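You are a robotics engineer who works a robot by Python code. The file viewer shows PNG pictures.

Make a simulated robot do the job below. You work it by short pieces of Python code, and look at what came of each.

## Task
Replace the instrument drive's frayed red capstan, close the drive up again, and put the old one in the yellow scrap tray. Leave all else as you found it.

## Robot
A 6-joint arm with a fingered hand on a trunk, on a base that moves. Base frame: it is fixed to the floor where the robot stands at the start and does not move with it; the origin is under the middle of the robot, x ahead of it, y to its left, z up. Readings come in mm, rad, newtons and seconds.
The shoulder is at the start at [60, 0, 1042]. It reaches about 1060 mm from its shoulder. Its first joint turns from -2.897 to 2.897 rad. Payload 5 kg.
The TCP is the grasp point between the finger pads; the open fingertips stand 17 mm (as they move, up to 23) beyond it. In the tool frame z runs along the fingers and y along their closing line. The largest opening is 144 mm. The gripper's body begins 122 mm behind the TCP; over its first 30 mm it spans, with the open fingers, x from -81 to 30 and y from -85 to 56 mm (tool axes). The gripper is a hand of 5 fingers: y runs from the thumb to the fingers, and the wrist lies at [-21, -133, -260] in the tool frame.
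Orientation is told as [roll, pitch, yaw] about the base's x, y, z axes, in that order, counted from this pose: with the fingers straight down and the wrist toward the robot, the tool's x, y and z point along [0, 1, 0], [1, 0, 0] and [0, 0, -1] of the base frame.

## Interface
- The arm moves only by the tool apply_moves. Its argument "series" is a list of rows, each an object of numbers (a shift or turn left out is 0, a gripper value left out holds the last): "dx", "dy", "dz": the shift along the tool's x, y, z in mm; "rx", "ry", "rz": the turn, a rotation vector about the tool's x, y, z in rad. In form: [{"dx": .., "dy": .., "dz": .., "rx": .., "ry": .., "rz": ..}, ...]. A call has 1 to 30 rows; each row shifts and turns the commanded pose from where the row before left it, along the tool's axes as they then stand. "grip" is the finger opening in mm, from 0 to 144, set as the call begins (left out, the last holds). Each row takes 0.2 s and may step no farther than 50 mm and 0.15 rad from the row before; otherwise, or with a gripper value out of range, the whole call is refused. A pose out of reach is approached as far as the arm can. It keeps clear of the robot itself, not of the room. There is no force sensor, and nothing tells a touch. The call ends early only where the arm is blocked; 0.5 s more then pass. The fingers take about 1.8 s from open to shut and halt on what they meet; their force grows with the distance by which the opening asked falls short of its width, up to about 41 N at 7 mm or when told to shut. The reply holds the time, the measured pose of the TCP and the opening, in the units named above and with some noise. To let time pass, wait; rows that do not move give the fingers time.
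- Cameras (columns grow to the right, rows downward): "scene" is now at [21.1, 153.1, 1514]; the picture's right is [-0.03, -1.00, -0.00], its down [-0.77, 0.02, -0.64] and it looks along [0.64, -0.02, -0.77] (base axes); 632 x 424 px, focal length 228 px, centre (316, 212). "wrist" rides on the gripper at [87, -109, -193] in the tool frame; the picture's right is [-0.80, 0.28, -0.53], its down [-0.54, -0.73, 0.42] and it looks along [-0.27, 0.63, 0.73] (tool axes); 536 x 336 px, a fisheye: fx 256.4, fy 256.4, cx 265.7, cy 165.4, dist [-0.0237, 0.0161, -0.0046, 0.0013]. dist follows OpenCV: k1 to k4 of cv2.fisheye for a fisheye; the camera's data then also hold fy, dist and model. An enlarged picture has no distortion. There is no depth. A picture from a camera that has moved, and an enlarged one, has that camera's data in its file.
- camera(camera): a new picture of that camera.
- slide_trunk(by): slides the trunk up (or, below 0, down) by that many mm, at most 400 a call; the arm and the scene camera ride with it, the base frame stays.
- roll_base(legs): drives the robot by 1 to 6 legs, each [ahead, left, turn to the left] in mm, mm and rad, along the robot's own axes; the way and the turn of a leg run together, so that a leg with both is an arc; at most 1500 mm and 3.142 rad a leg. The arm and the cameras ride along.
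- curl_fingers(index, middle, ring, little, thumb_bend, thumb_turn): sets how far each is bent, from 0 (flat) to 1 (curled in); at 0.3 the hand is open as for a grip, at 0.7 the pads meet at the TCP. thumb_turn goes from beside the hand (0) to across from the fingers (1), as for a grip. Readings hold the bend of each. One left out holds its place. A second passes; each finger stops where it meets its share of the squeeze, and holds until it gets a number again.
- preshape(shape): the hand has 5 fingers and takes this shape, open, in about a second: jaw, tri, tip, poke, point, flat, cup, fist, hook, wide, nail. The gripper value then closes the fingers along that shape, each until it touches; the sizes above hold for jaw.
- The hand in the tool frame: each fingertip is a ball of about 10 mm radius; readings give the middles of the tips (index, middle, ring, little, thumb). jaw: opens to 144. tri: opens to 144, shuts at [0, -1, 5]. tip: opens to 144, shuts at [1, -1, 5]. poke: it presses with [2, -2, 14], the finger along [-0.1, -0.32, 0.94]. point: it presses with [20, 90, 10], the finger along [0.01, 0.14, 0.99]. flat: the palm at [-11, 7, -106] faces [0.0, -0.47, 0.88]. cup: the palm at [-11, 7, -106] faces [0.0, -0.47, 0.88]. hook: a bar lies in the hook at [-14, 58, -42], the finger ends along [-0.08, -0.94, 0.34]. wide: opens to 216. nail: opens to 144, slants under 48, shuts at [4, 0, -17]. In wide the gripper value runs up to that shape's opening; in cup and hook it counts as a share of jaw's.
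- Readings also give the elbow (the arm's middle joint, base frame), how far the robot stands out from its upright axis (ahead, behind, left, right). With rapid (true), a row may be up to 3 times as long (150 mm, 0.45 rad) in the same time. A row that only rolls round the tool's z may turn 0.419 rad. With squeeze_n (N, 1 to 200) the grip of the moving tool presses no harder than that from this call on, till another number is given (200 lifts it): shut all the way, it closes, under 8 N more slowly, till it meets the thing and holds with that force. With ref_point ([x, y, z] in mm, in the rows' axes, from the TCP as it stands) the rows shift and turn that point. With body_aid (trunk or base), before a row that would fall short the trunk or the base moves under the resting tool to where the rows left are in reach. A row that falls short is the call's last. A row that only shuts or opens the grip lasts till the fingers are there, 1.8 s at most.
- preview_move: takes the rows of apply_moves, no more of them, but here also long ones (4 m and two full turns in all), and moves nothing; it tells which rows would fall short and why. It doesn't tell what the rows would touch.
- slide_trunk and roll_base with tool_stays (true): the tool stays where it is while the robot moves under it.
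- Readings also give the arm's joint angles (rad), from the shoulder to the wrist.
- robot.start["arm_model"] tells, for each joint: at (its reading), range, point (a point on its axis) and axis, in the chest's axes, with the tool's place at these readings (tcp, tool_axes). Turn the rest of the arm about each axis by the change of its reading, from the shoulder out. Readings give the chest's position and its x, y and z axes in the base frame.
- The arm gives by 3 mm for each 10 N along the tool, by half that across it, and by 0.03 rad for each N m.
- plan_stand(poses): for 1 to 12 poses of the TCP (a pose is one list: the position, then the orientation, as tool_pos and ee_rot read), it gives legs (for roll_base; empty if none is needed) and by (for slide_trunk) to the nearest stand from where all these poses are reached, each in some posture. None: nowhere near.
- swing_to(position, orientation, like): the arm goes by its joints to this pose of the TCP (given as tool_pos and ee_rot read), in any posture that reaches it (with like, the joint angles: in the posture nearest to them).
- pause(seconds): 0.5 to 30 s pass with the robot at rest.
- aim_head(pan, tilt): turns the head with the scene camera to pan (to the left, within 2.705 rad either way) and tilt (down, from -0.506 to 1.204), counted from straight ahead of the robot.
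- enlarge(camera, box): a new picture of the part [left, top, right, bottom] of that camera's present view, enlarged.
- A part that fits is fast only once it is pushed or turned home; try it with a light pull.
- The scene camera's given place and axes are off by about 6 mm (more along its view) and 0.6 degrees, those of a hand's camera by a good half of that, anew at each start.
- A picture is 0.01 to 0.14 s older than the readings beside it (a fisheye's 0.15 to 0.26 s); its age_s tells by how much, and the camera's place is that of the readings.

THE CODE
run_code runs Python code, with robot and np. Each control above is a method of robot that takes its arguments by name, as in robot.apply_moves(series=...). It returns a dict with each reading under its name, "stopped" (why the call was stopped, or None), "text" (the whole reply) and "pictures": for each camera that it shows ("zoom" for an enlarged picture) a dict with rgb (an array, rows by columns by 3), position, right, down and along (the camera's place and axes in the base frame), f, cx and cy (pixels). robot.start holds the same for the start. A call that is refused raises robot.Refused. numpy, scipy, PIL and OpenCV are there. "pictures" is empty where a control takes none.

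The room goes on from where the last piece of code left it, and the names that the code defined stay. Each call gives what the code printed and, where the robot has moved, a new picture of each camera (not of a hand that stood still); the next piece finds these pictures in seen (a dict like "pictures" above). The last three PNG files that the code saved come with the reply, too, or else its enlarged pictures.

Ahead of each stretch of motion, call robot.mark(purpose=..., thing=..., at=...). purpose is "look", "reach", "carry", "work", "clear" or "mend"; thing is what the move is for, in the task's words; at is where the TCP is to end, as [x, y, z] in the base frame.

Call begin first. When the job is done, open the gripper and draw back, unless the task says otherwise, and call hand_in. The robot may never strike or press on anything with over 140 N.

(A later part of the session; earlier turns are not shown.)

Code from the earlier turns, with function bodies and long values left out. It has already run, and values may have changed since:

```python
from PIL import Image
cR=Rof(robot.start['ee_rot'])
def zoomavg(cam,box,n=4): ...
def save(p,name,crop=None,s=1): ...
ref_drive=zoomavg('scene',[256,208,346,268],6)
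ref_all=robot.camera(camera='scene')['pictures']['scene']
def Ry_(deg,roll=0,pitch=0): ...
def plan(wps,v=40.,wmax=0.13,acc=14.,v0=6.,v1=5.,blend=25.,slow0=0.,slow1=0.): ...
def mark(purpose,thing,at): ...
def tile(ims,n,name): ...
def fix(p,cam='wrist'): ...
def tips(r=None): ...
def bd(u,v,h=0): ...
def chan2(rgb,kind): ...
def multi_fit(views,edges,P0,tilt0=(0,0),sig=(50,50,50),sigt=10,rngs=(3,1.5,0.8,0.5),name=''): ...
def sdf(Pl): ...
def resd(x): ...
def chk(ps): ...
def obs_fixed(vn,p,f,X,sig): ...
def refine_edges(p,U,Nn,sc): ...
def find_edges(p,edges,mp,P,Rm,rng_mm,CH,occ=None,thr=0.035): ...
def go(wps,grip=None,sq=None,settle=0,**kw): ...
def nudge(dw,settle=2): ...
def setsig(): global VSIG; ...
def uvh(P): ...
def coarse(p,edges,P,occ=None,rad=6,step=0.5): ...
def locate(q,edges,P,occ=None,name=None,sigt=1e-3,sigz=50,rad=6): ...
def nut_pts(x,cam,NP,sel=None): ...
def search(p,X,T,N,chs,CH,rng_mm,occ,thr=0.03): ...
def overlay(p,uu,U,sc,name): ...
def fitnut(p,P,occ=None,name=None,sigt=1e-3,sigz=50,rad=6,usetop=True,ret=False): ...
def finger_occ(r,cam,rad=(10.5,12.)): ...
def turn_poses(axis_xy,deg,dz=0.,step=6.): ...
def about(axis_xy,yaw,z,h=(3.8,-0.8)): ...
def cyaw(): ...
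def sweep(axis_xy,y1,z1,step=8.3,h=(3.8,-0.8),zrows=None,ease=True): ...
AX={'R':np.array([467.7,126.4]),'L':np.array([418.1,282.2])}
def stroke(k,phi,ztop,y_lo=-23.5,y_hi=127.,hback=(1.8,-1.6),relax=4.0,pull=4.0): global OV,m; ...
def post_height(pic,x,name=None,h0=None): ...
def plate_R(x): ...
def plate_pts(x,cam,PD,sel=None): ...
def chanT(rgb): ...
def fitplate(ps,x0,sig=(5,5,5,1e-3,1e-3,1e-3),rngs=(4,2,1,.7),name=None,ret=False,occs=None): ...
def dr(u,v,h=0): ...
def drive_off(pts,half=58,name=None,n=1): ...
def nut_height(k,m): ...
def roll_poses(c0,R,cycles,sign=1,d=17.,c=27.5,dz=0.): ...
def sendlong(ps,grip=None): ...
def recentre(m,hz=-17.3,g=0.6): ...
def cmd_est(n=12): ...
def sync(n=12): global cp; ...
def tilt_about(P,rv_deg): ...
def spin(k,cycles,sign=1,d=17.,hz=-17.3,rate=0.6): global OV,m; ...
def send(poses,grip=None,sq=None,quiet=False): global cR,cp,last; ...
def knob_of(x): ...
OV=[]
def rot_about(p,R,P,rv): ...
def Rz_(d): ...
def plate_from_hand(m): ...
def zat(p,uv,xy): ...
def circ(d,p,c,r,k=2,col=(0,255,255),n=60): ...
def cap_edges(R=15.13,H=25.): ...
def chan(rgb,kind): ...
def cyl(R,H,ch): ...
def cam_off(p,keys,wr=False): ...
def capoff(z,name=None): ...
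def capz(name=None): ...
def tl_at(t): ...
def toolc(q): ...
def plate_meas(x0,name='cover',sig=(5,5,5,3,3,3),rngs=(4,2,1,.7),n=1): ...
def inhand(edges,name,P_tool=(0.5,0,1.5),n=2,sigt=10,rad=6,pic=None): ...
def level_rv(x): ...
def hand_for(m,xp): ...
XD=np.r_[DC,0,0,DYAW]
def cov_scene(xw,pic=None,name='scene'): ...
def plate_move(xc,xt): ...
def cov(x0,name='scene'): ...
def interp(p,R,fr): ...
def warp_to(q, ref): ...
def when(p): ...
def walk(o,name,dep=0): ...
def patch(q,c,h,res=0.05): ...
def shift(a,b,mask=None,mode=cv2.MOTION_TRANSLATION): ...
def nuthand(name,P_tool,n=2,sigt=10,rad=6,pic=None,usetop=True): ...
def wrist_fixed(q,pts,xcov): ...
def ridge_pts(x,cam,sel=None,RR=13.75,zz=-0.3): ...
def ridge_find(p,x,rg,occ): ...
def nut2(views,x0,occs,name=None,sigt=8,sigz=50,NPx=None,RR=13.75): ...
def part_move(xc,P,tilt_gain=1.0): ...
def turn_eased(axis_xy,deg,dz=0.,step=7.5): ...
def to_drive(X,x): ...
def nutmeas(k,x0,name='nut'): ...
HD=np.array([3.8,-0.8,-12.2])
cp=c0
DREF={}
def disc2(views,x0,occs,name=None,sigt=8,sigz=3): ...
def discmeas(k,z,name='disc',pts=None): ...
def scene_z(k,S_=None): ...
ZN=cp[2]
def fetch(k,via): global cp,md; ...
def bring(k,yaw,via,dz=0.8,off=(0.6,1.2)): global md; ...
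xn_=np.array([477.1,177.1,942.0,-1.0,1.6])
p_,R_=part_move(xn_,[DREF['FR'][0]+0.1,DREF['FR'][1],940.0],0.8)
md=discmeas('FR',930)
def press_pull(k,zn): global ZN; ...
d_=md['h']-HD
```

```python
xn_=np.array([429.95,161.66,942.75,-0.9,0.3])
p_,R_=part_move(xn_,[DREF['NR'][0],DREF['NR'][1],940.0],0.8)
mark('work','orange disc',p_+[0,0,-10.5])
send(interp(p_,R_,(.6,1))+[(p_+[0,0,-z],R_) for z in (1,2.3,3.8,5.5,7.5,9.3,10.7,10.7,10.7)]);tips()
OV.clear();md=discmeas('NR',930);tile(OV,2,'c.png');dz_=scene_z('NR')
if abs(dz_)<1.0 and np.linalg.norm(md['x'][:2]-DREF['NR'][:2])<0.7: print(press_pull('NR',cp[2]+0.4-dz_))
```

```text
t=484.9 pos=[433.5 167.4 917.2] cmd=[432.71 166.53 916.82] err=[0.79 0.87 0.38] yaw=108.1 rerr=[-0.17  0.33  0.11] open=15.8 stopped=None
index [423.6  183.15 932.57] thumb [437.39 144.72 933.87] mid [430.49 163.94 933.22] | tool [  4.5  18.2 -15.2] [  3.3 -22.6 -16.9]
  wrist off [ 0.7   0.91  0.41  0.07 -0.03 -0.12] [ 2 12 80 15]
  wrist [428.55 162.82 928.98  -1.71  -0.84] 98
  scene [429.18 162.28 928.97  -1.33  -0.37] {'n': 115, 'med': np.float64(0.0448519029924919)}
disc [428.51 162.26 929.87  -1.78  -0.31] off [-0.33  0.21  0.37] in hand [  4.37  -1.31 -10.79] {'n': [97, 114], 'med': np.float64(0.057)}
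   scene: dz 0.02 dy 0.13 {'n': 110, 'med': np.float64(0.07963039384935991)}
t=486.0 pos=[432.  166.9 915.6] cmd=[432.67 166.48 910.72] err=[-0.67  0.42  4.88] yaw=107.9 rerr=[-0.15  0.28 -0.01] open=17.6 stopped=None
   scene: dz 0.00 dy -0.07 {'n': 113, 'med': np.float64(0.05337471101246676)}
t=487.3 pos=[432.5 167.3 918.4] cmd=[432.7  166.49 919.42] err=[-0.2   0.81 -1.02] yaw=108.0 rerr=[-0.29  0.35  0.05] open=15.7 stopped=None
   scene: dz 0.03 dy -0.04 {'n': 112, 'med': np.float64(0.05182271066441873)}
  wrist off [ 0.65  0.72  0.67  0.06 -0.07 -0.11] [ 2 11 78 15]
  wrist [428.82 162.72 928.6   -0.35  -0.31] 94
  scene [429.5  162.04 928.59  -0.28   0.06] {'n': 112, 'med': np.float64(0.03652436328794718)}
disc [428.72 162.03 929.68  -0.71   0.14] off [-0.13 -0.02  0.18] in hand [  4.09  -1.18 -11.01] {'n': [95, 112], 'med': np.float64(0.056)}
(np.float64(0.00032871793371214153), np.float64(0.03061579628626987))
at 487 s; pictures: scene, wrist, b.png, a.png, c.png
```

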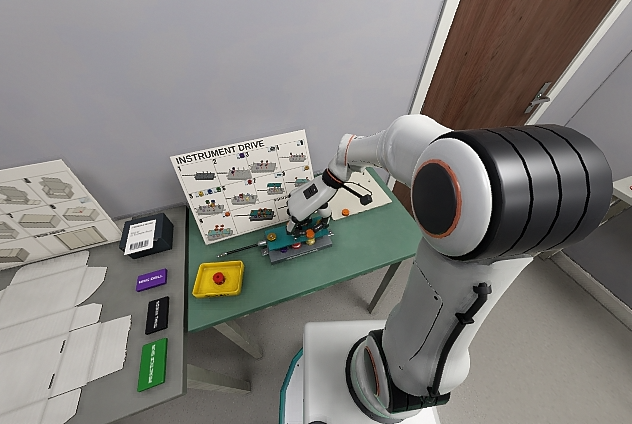

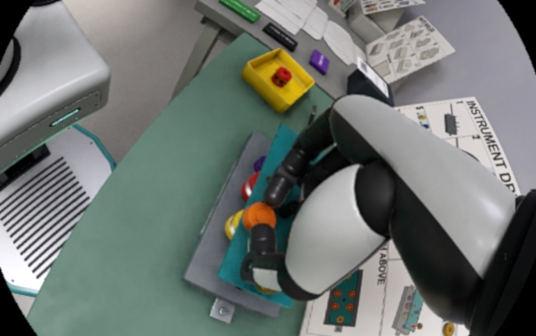

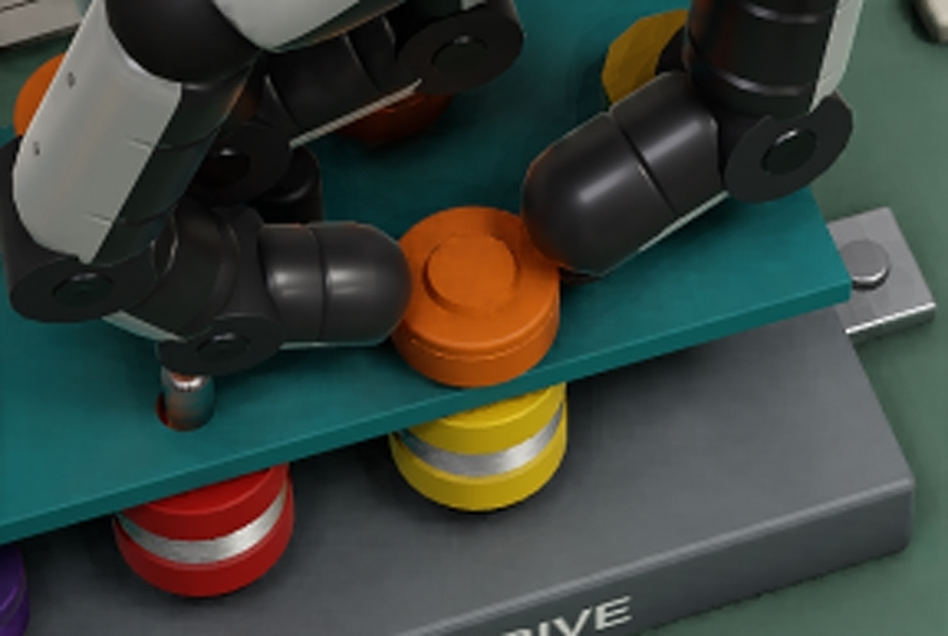

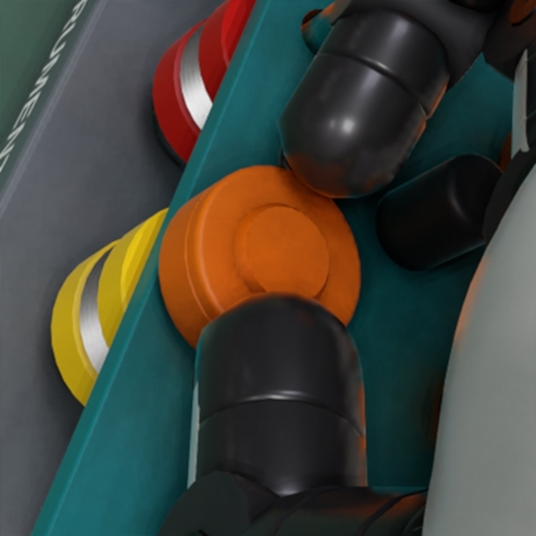

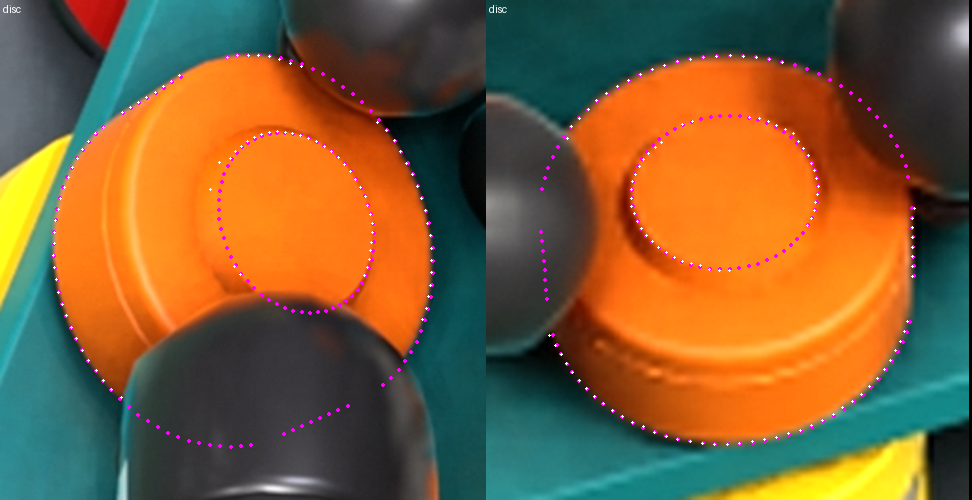

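```python
fetch('NL',([505,85,953],Ry_(66)))
for k in ('NR','FR','FL'): scene_z(k)
d_=md['h']-HD
assert np.abs(d_[:2]).max()<2.5 and -1.8<d_[2]<2.8,d_
bring('NL',56,([490,115,955],Ry_(50)),dz=float(np.clip(0.9+0.4*d_[2],0.5,1.8)),off=(1.4,1.4))
```

```text
rows 20 q4max 2.18 q6min 0.64 maxstep [0.04 0.04 0.   0.02 0.07 0.09 0.09] end [ 0.17  0.18  0.    2.18  0.85  0.64 -1.83]
t=493.9 pos=[565.9  24.4 861.7] cmd=[564.96  26.04 860.48] err=[ 0.94 -1.64  1.22] yaw=38.4 rerr=[-0.08  0.2   0.39] open=38.8 stopped=None
  sync [ 0.1  -0.47 -0.03]
NL world [561.86  28.02 871.59  -0.     0.  ] tool [  5.09  -0.1  -10.92] tcp by cam [565.06  24.08 860.66] n 136 med 0.050
   scene: dz 0.07 dy 0.02 {'n': 141, 'med': np.float64(0.05498677632029402)}
   scene: dz -0.01 dy -0.03 {'n': 139, 'med': np.float64(0.05910648810525777)}
   scene: dz -0.03 dy 0.01 {'n': 140, 'med': np.float64(0.05967190415096169)}
t=495.9 pos=[564.8  25.5 859.7] cmd=[564.89  26.44 859.05] err=[-0.09 -0.94  0.65] yaw=38.4 rerr=[-0.08  0.2   0.39] open=18.2 stopped=None
index [575.61  39.66 875.24] thumb [544.59  13.93 877.8 ] mid [560.1   26.79 876.52] | tool [  4.4  17.2 -15.6] [  3.5 -23.1 -18. ]
rows 13 q4max 2.42 q6min 0.65 maxstep [0.08 0.06 0.   0.04 0.08 0.04 0.07] end [-0.27 -0.23  0.    2.42  0.62  0.67 -1.47]
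t=499.1 pos=[417.  206.9 931.1] cmd=[419.94 207.43 930.22] err=[-2.94 -0.53  0.88] yaw=56.3 rerr=[-0.16  0.24  0.34] open=16.4 stopped=None
index [424.25 223.67 946.32] thumb [401.27 190.81 948.22] mid [412.76 207.24 947.27] | tool [  3.3  17.9 -15.3] [  4.2 -22.2 -17. ]
  wrist off [-0.96  1.16  0.76  0.12 -0.12 -0.09] [11 16 60 11]
  wrist [413.83 207.62 942.25  -1.17   1.66] 94
  scene [413.97 207.45 942.23  -0.77   1.16] {'n': 87, 'med': np.float64(0.04440801873743788)}
disc [413.46 207.42 942.91  -1.14   1.64] off [-0.89 -0.3  13.41] in hand [  4.09  -0.82 -11.23] {'n': [92, 85], 'med': np.float64(0.064)}
at 499 s; pictures: scene, wrist, b.png, a.png, c.png
```

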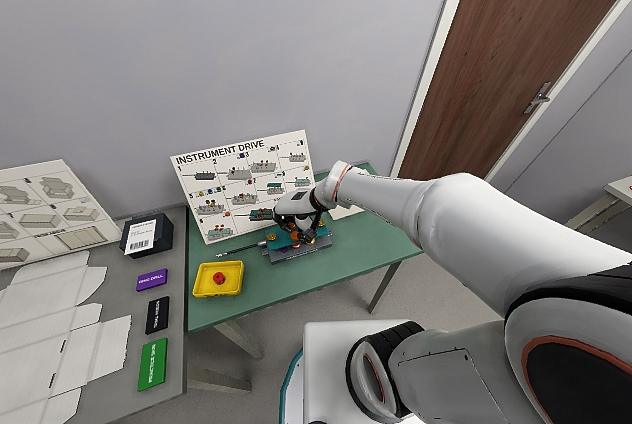

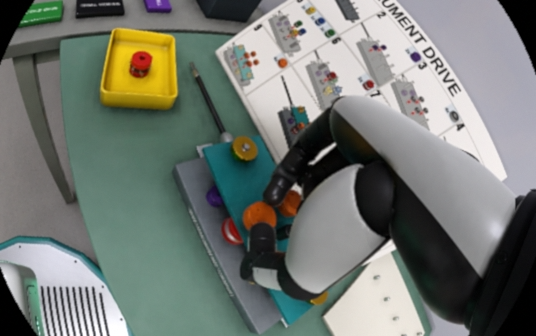

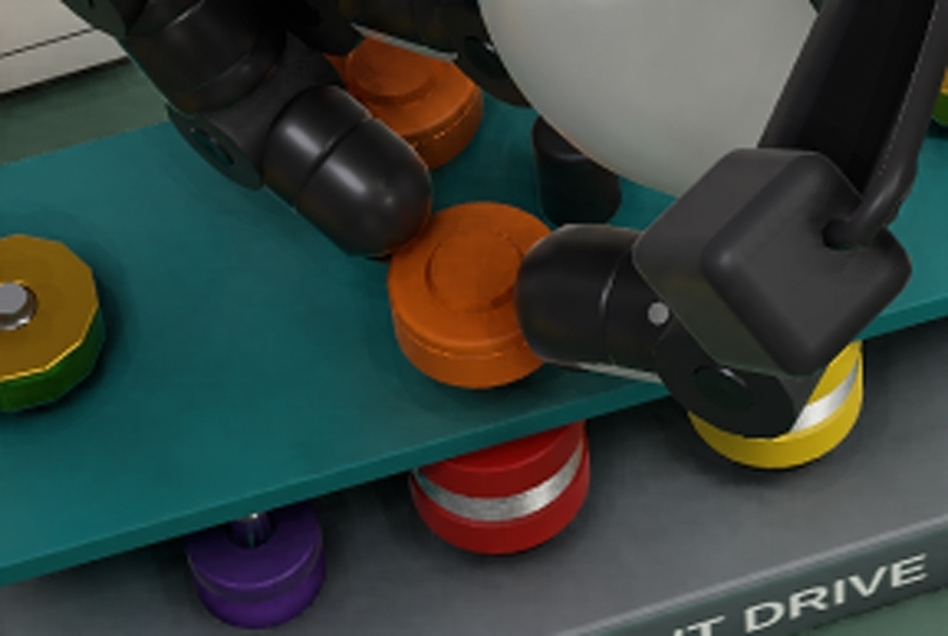

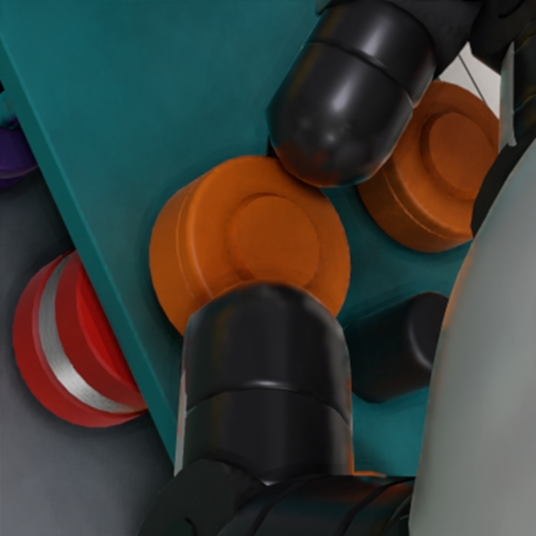

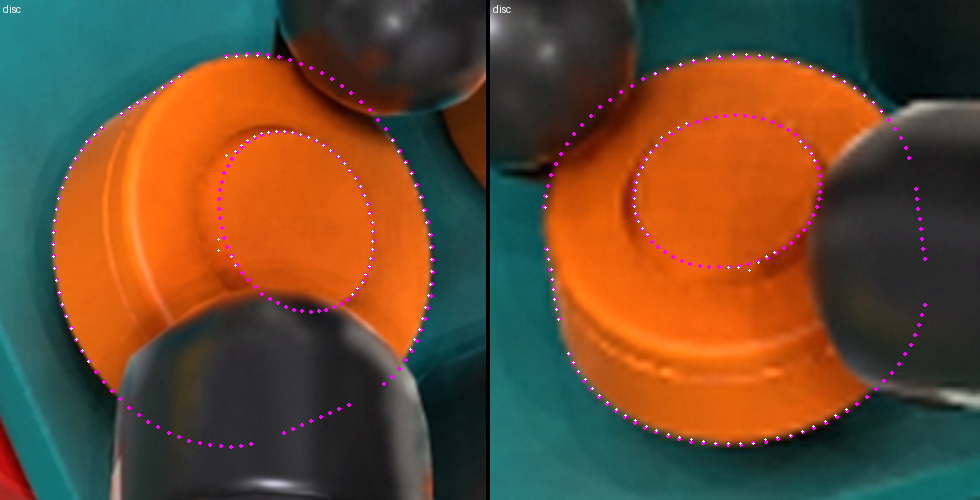

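```python
xn_=np.array([413.6,207.43,942.7,-1.0,1.1])
p_,R_=part_move(xn_,[DREF['NL'][0]+0.1,DREF['NL'][1],940.0],0.8)
mark('work','orange disc',p_+[0,0,-10.5])
send(interp(p_,R_,(.6,1))+[(p_+[0,0,-z],R_) for z in (1,2.3,3.8,5.5,7.5,9.3,10.7,10.7,10.7)]);tips()
OV.clear();md=discmeas('NL',930);tile(OV,2,'c.png');dz_=scene_z('NL')
if abs(dz_)<1.0 and np.linalg.norm(md['x'][:2]-DREF['NL'][:2])<0.8: print(press_pull('NL',cp[2]+0.4-dz_))
```

```text
t=501.4 pos=[419.3 207.4 919.6] cmd=[420.91 207.89 916.92] err=[-1.61 -0.49  2.68] yaw=56.2 rerr=[-0.15  0.24  0.22] open=16.7 stopped=None
index [426.35 223.94 935.16] thumb [403.28 191.11 936.25] mid [414.81 207.52 935.7 ] | tool [  3.3  17.9 -15.3] [  4.2 -22.2 -17. ]
  wrist off [ 0.14  0.37  0.74  0.07 -0.17 -0.04] [11 15 54 14]
  wrist [414.84 207.52 929.71  -0.32   1.07] 94
  scene [414.89 207.36 929.7    0.01   1.04] {'n': 91, 'med': np.float64(0.04278084109207482)}
disc [414.57 207.34 930.19  -0.19   1.35] off [ 0.22 -0.37  0.69] in hand [  4.39  -0.55 -11.11] {'n': [93, 91], 'med': np.float64(0.045)}
   scene: dz 0.89 dy -0.42 {'n': 91, 'med': np.float64(0.07210799083084982)}
t=502.5 pos=[420.  208.3 917. ] cmd=[420.96 207.9  909.92] err=[-0.96  0.4   7.08] yaw=56.2 rerr=[-0.06  0.18  0.22] open=18.5 stopped=None
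   scene: dz 0.02 dy 0.01 {'n': 100, 'med': np.float64(0.059187913235252874)}
t=503.8 pos=[419.2 208.1 918.7] cmd=[420.95 207.95 918.62] err=[-1.75  0.15  0.08] yaw=56.1 rerr=[-0.27  0.39  0.17] open=16.0 stopped=None
   scene: dz 0.00 dy -0.08 {'n': 96, 'med': np.float64(0.048773064766919484)}
  wrist off [ 0.37  0.39  0.85  0.06 -0.16 -0.07] [11 15 53 14]
  wrist [414.7  208.02 928.83  -0.49   0.24] 93
  scene [414.83 207.7  928.82  -0.01   0.29] {'n': 96, 'med': np.float64(0.03527482466244457)}
disc [414.17 207.67 929.8   -0.44   0.83] off [-0.17 -0.04  0.3 ] in hand [  4.21  -0.41 -11.09] {'n': [91, 97], 'med': np.float64(0.062)}
(np.float64(0.019908694078708322), np.float64(0.0015354861939158582))
at 504 s; pictures: scene, wrist, b.png, a.png, c.png
```

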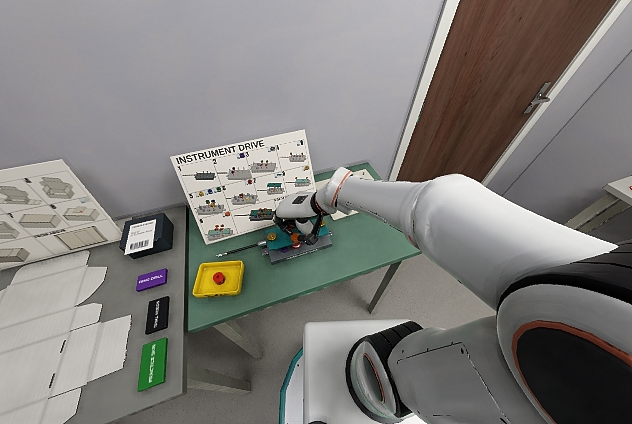

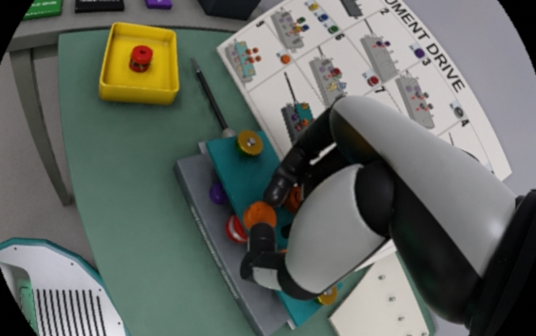

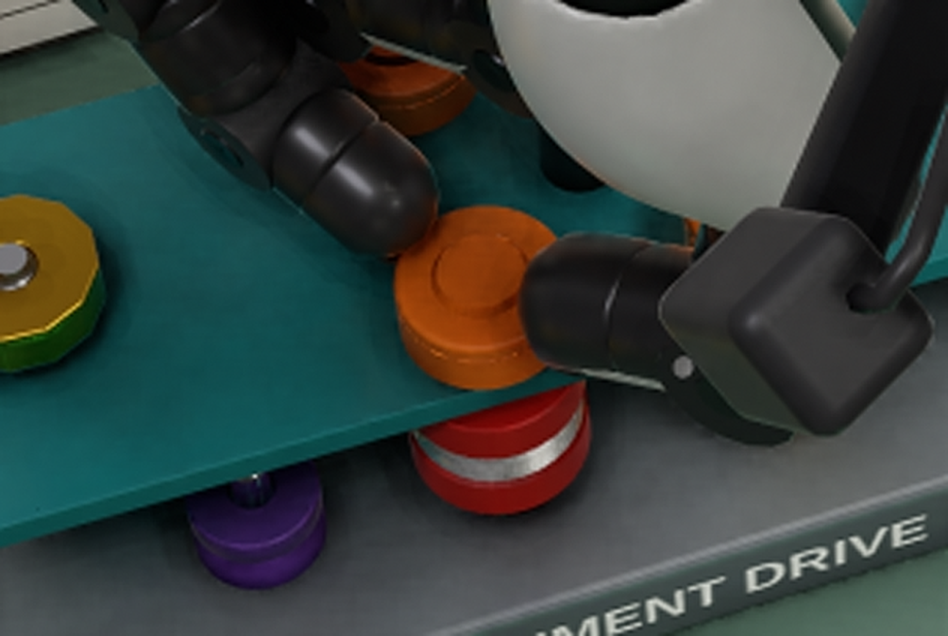

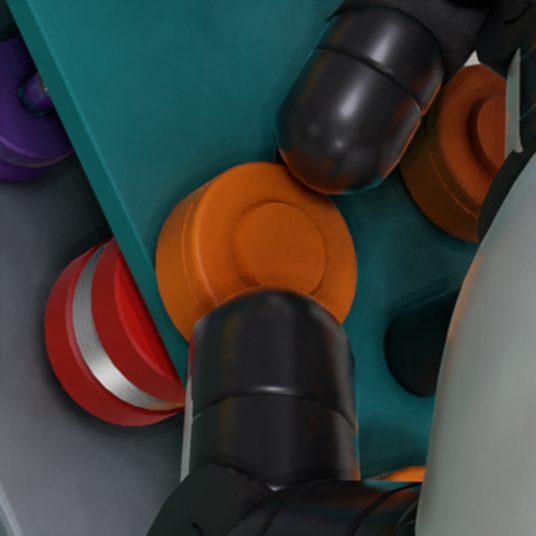

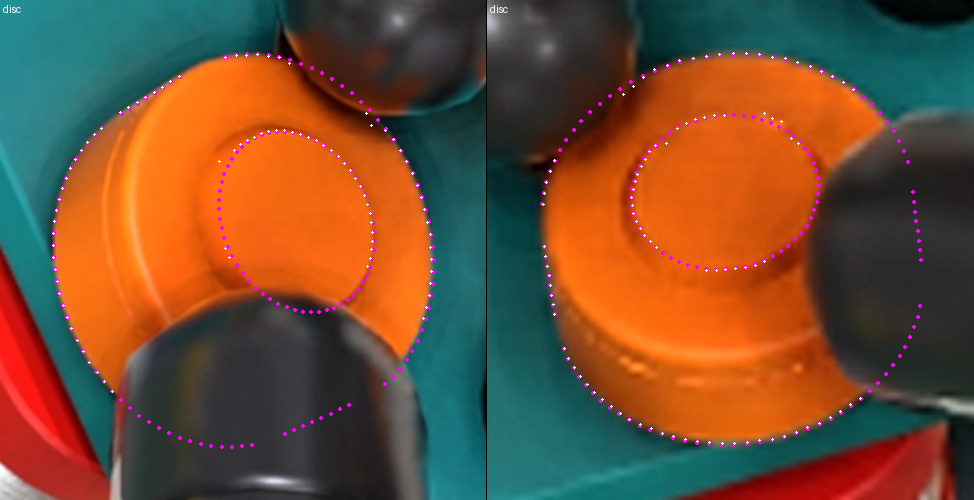

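```python
send([(cp+[0,0,z],cR) for z in (0.9,1.6,1.6,1.6)]);dz_=scene_z('NL')
```

```text
t=504.7 pos=[419.5 208.4 918.6] cmd=[420.92 207.92 920.22] err=[-1.42  0.48 -1.62] yaw=56.1 rerr=[-0.15  0.24  0.16] open=15.2 stopped=None
   scene: dz 0.05 dy -0.08 {'n': 101, 'med': np.float64(0.048373714876389966)}
at 505 s; pictures: scene, wrist, 2016_zoom.png, 2017_zoom.png, 2018_zoom.png
```

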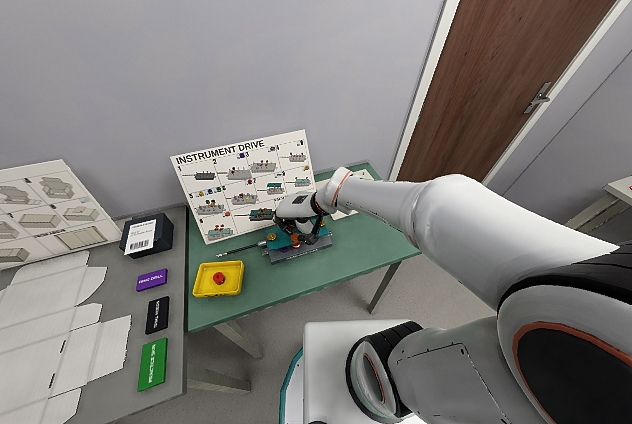

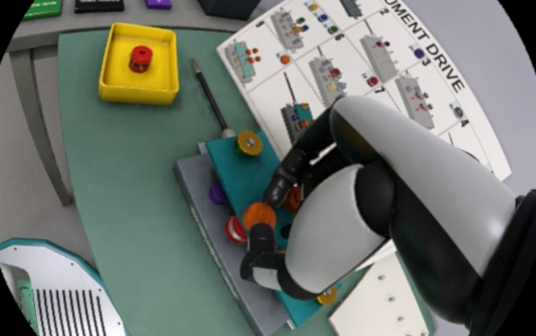

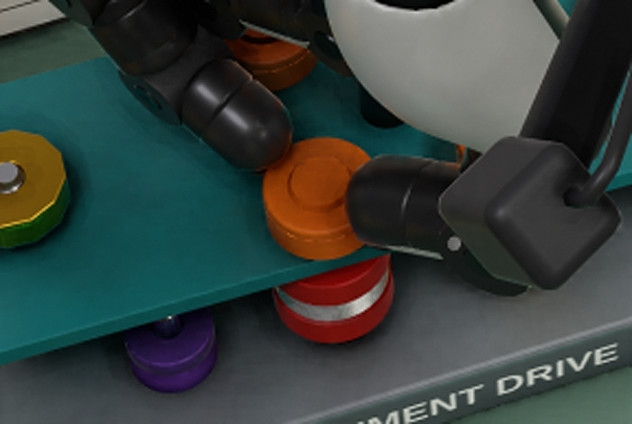

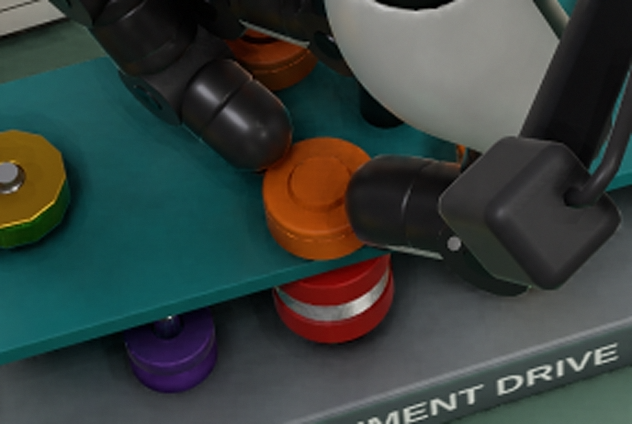

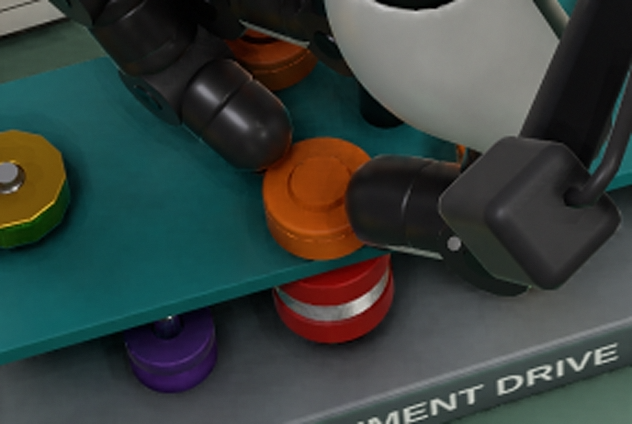

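```python
send([(np.array([cp[0],cp[1],918.2]),cR)],quiet=True)
END=np.array([465,-10,1040.])
mark('clear','orange disc',END)
c0=cp.copy();pre=[(c0,cR),(c0+[0,0,0.8],cR)];cp=c0+[0,0,0.8]
ps=plan([(c0+[0,0,60],cR),(END,Ry_(50))],v=40,v0=6,slow0=8,v1=5,blend=22);cp=c0
chk(pre+ps)
send(pre+ps+[ps[-1]],grip=40)
fin=zoomavg('scene',[256,208,346,268],6);Sf=fix(fin,'scene')
for k in ('FL','FR','NL','NR'): print(k,end='');scene_z(k)
for k_ in 'LR':
    x,info=fitnut(Sf,np.r_[AX[k_],928.5],None,None,1e-3,sigz=.01,rad=3,usetop=False);print(k_,'nut',x,info)
print('cover',fitplate([Sf],XD,sig=(8,8,8,3,3,3),rngs=(5,3,1.5,1)))
up=lambda p:Image.fromarray(p['rgb']).resize((948,636),Image.LANCZOS)
tile([up(ref_drive),up(fin)],2,'a.png')
allp=zoomavg('scene',[110,110,440,331],3);tile([up(ref_all),up(allp)],2,'b.png')
save(zoomavg('scene',[180,250,258,302],3),'c.png',s=1.5)
```

```text
rows 13 q4max 2.44 q6min 0.63 maxstep [0.11 0.04 0.   0.05 0.08 0.1  0.09] end [ 0.36 -0.23  0.    2.13  0.32  1.3  -1.87]
t=509.6 pos=[ 464.    -9.9 1039.8] cmd=[ 465.     -9.94 1040.01] err=[-1.    0.04 -0.21] yaw=50.0 rerr=[-0.    0.07 -0.06] open=39.5 stopped=None
FL   scene: dz -0.08 dy -0.04 {'n': 138, 'med': np.float64(0.05353501810198954)}
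FR   scene: dz -0.10 dy -0.08 {'n': 138, 'med': np.float64(0.05102953022458294)}
NL   scene: dz -0.06 dy -0.05 {'n': 143, 'med': np.float64(0.05766382385536854)}
NR   scene: dz -0.08 dy -0.04 {'n': 144, 'med': np.float64(0.05470487495939315)}
L nut [417.85 282.08 928.5    0.    -0.    -0.13] {'n': 48, 'med': np.float64(0.04358365104458346)}
R nut [467.43 126.14 928.5   -0.    -0.     1.85] {'n': 47, 'med': np.float64(0.061172554597918656)}
cover (array([442.16, 204.43, 914.61,  -0.04,   0.08,  17.11]), {'n': array([34, 24, 50, 17]), 'med': np.float64(0.03338089408173717)})
at 510 s; pictures: scene, wrist, a.png, b.png, c.png
```

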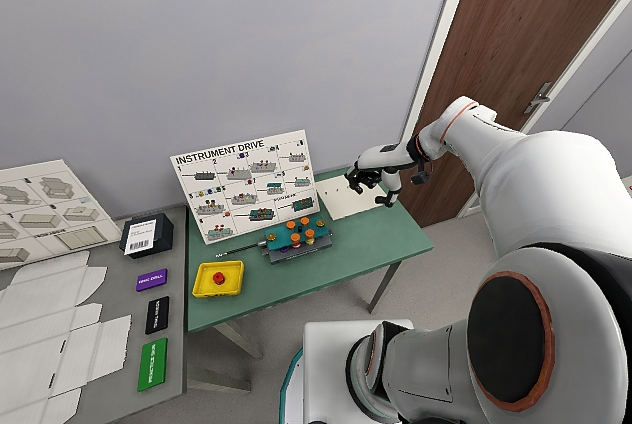

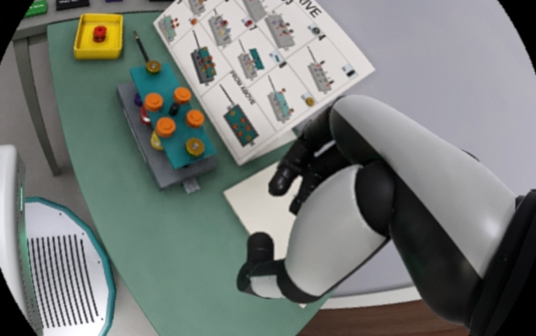

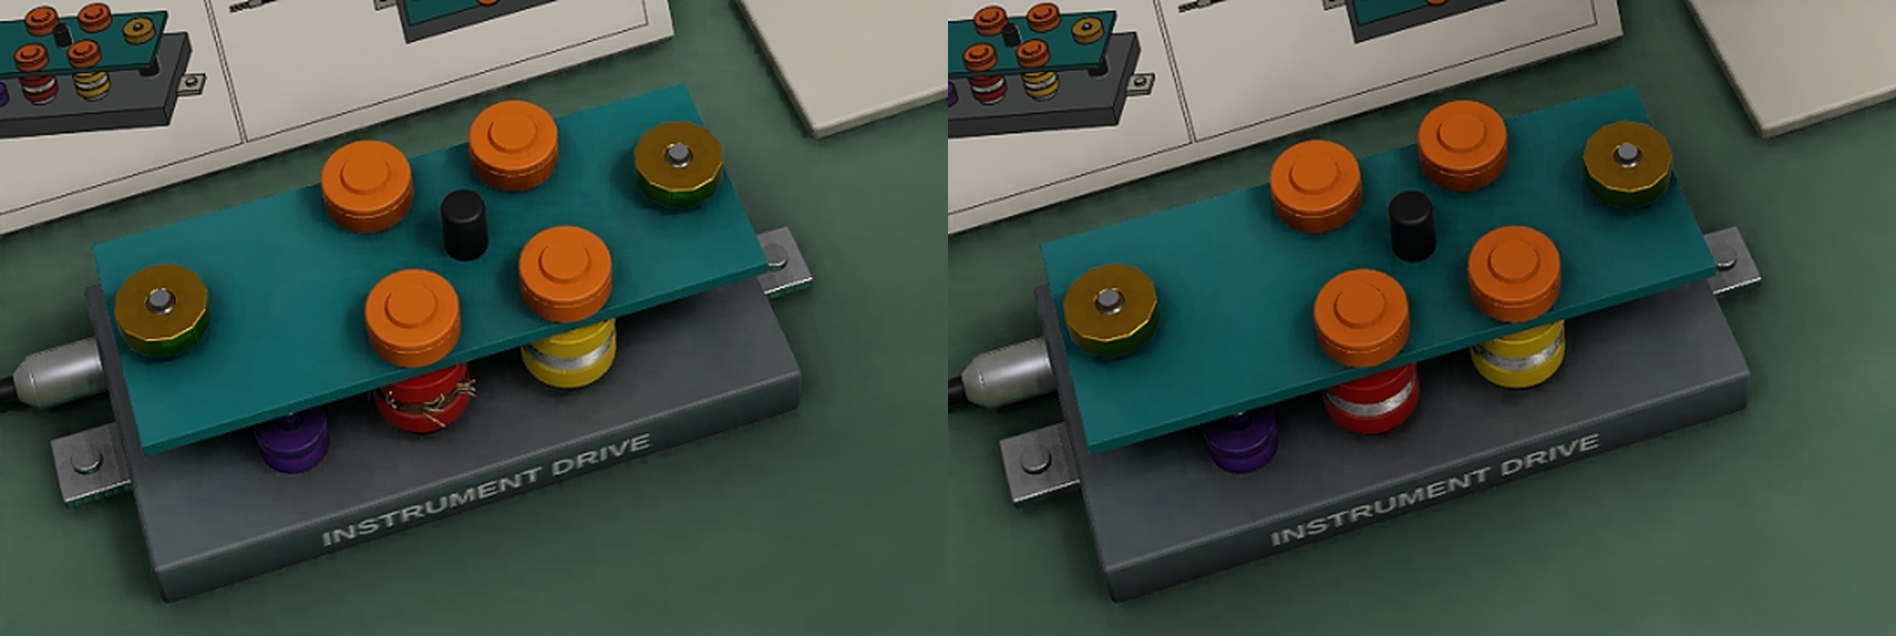

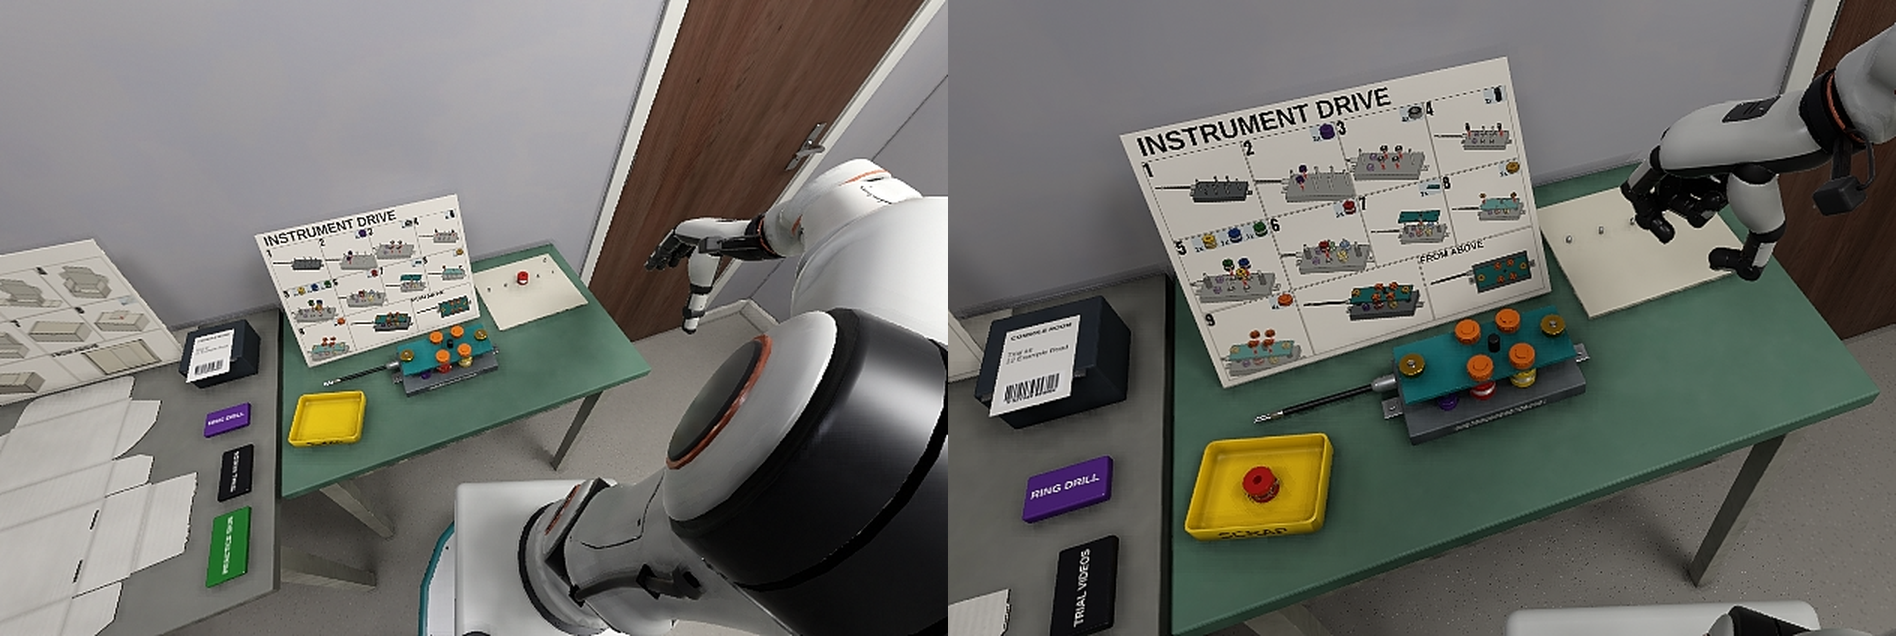

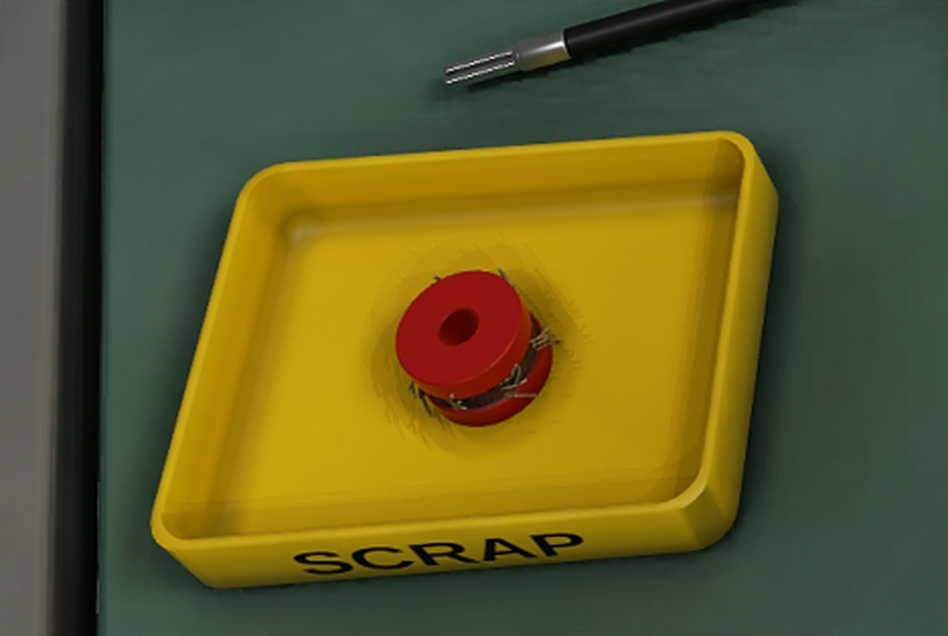

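Request:
hand_in()

```text
Handed in.
```

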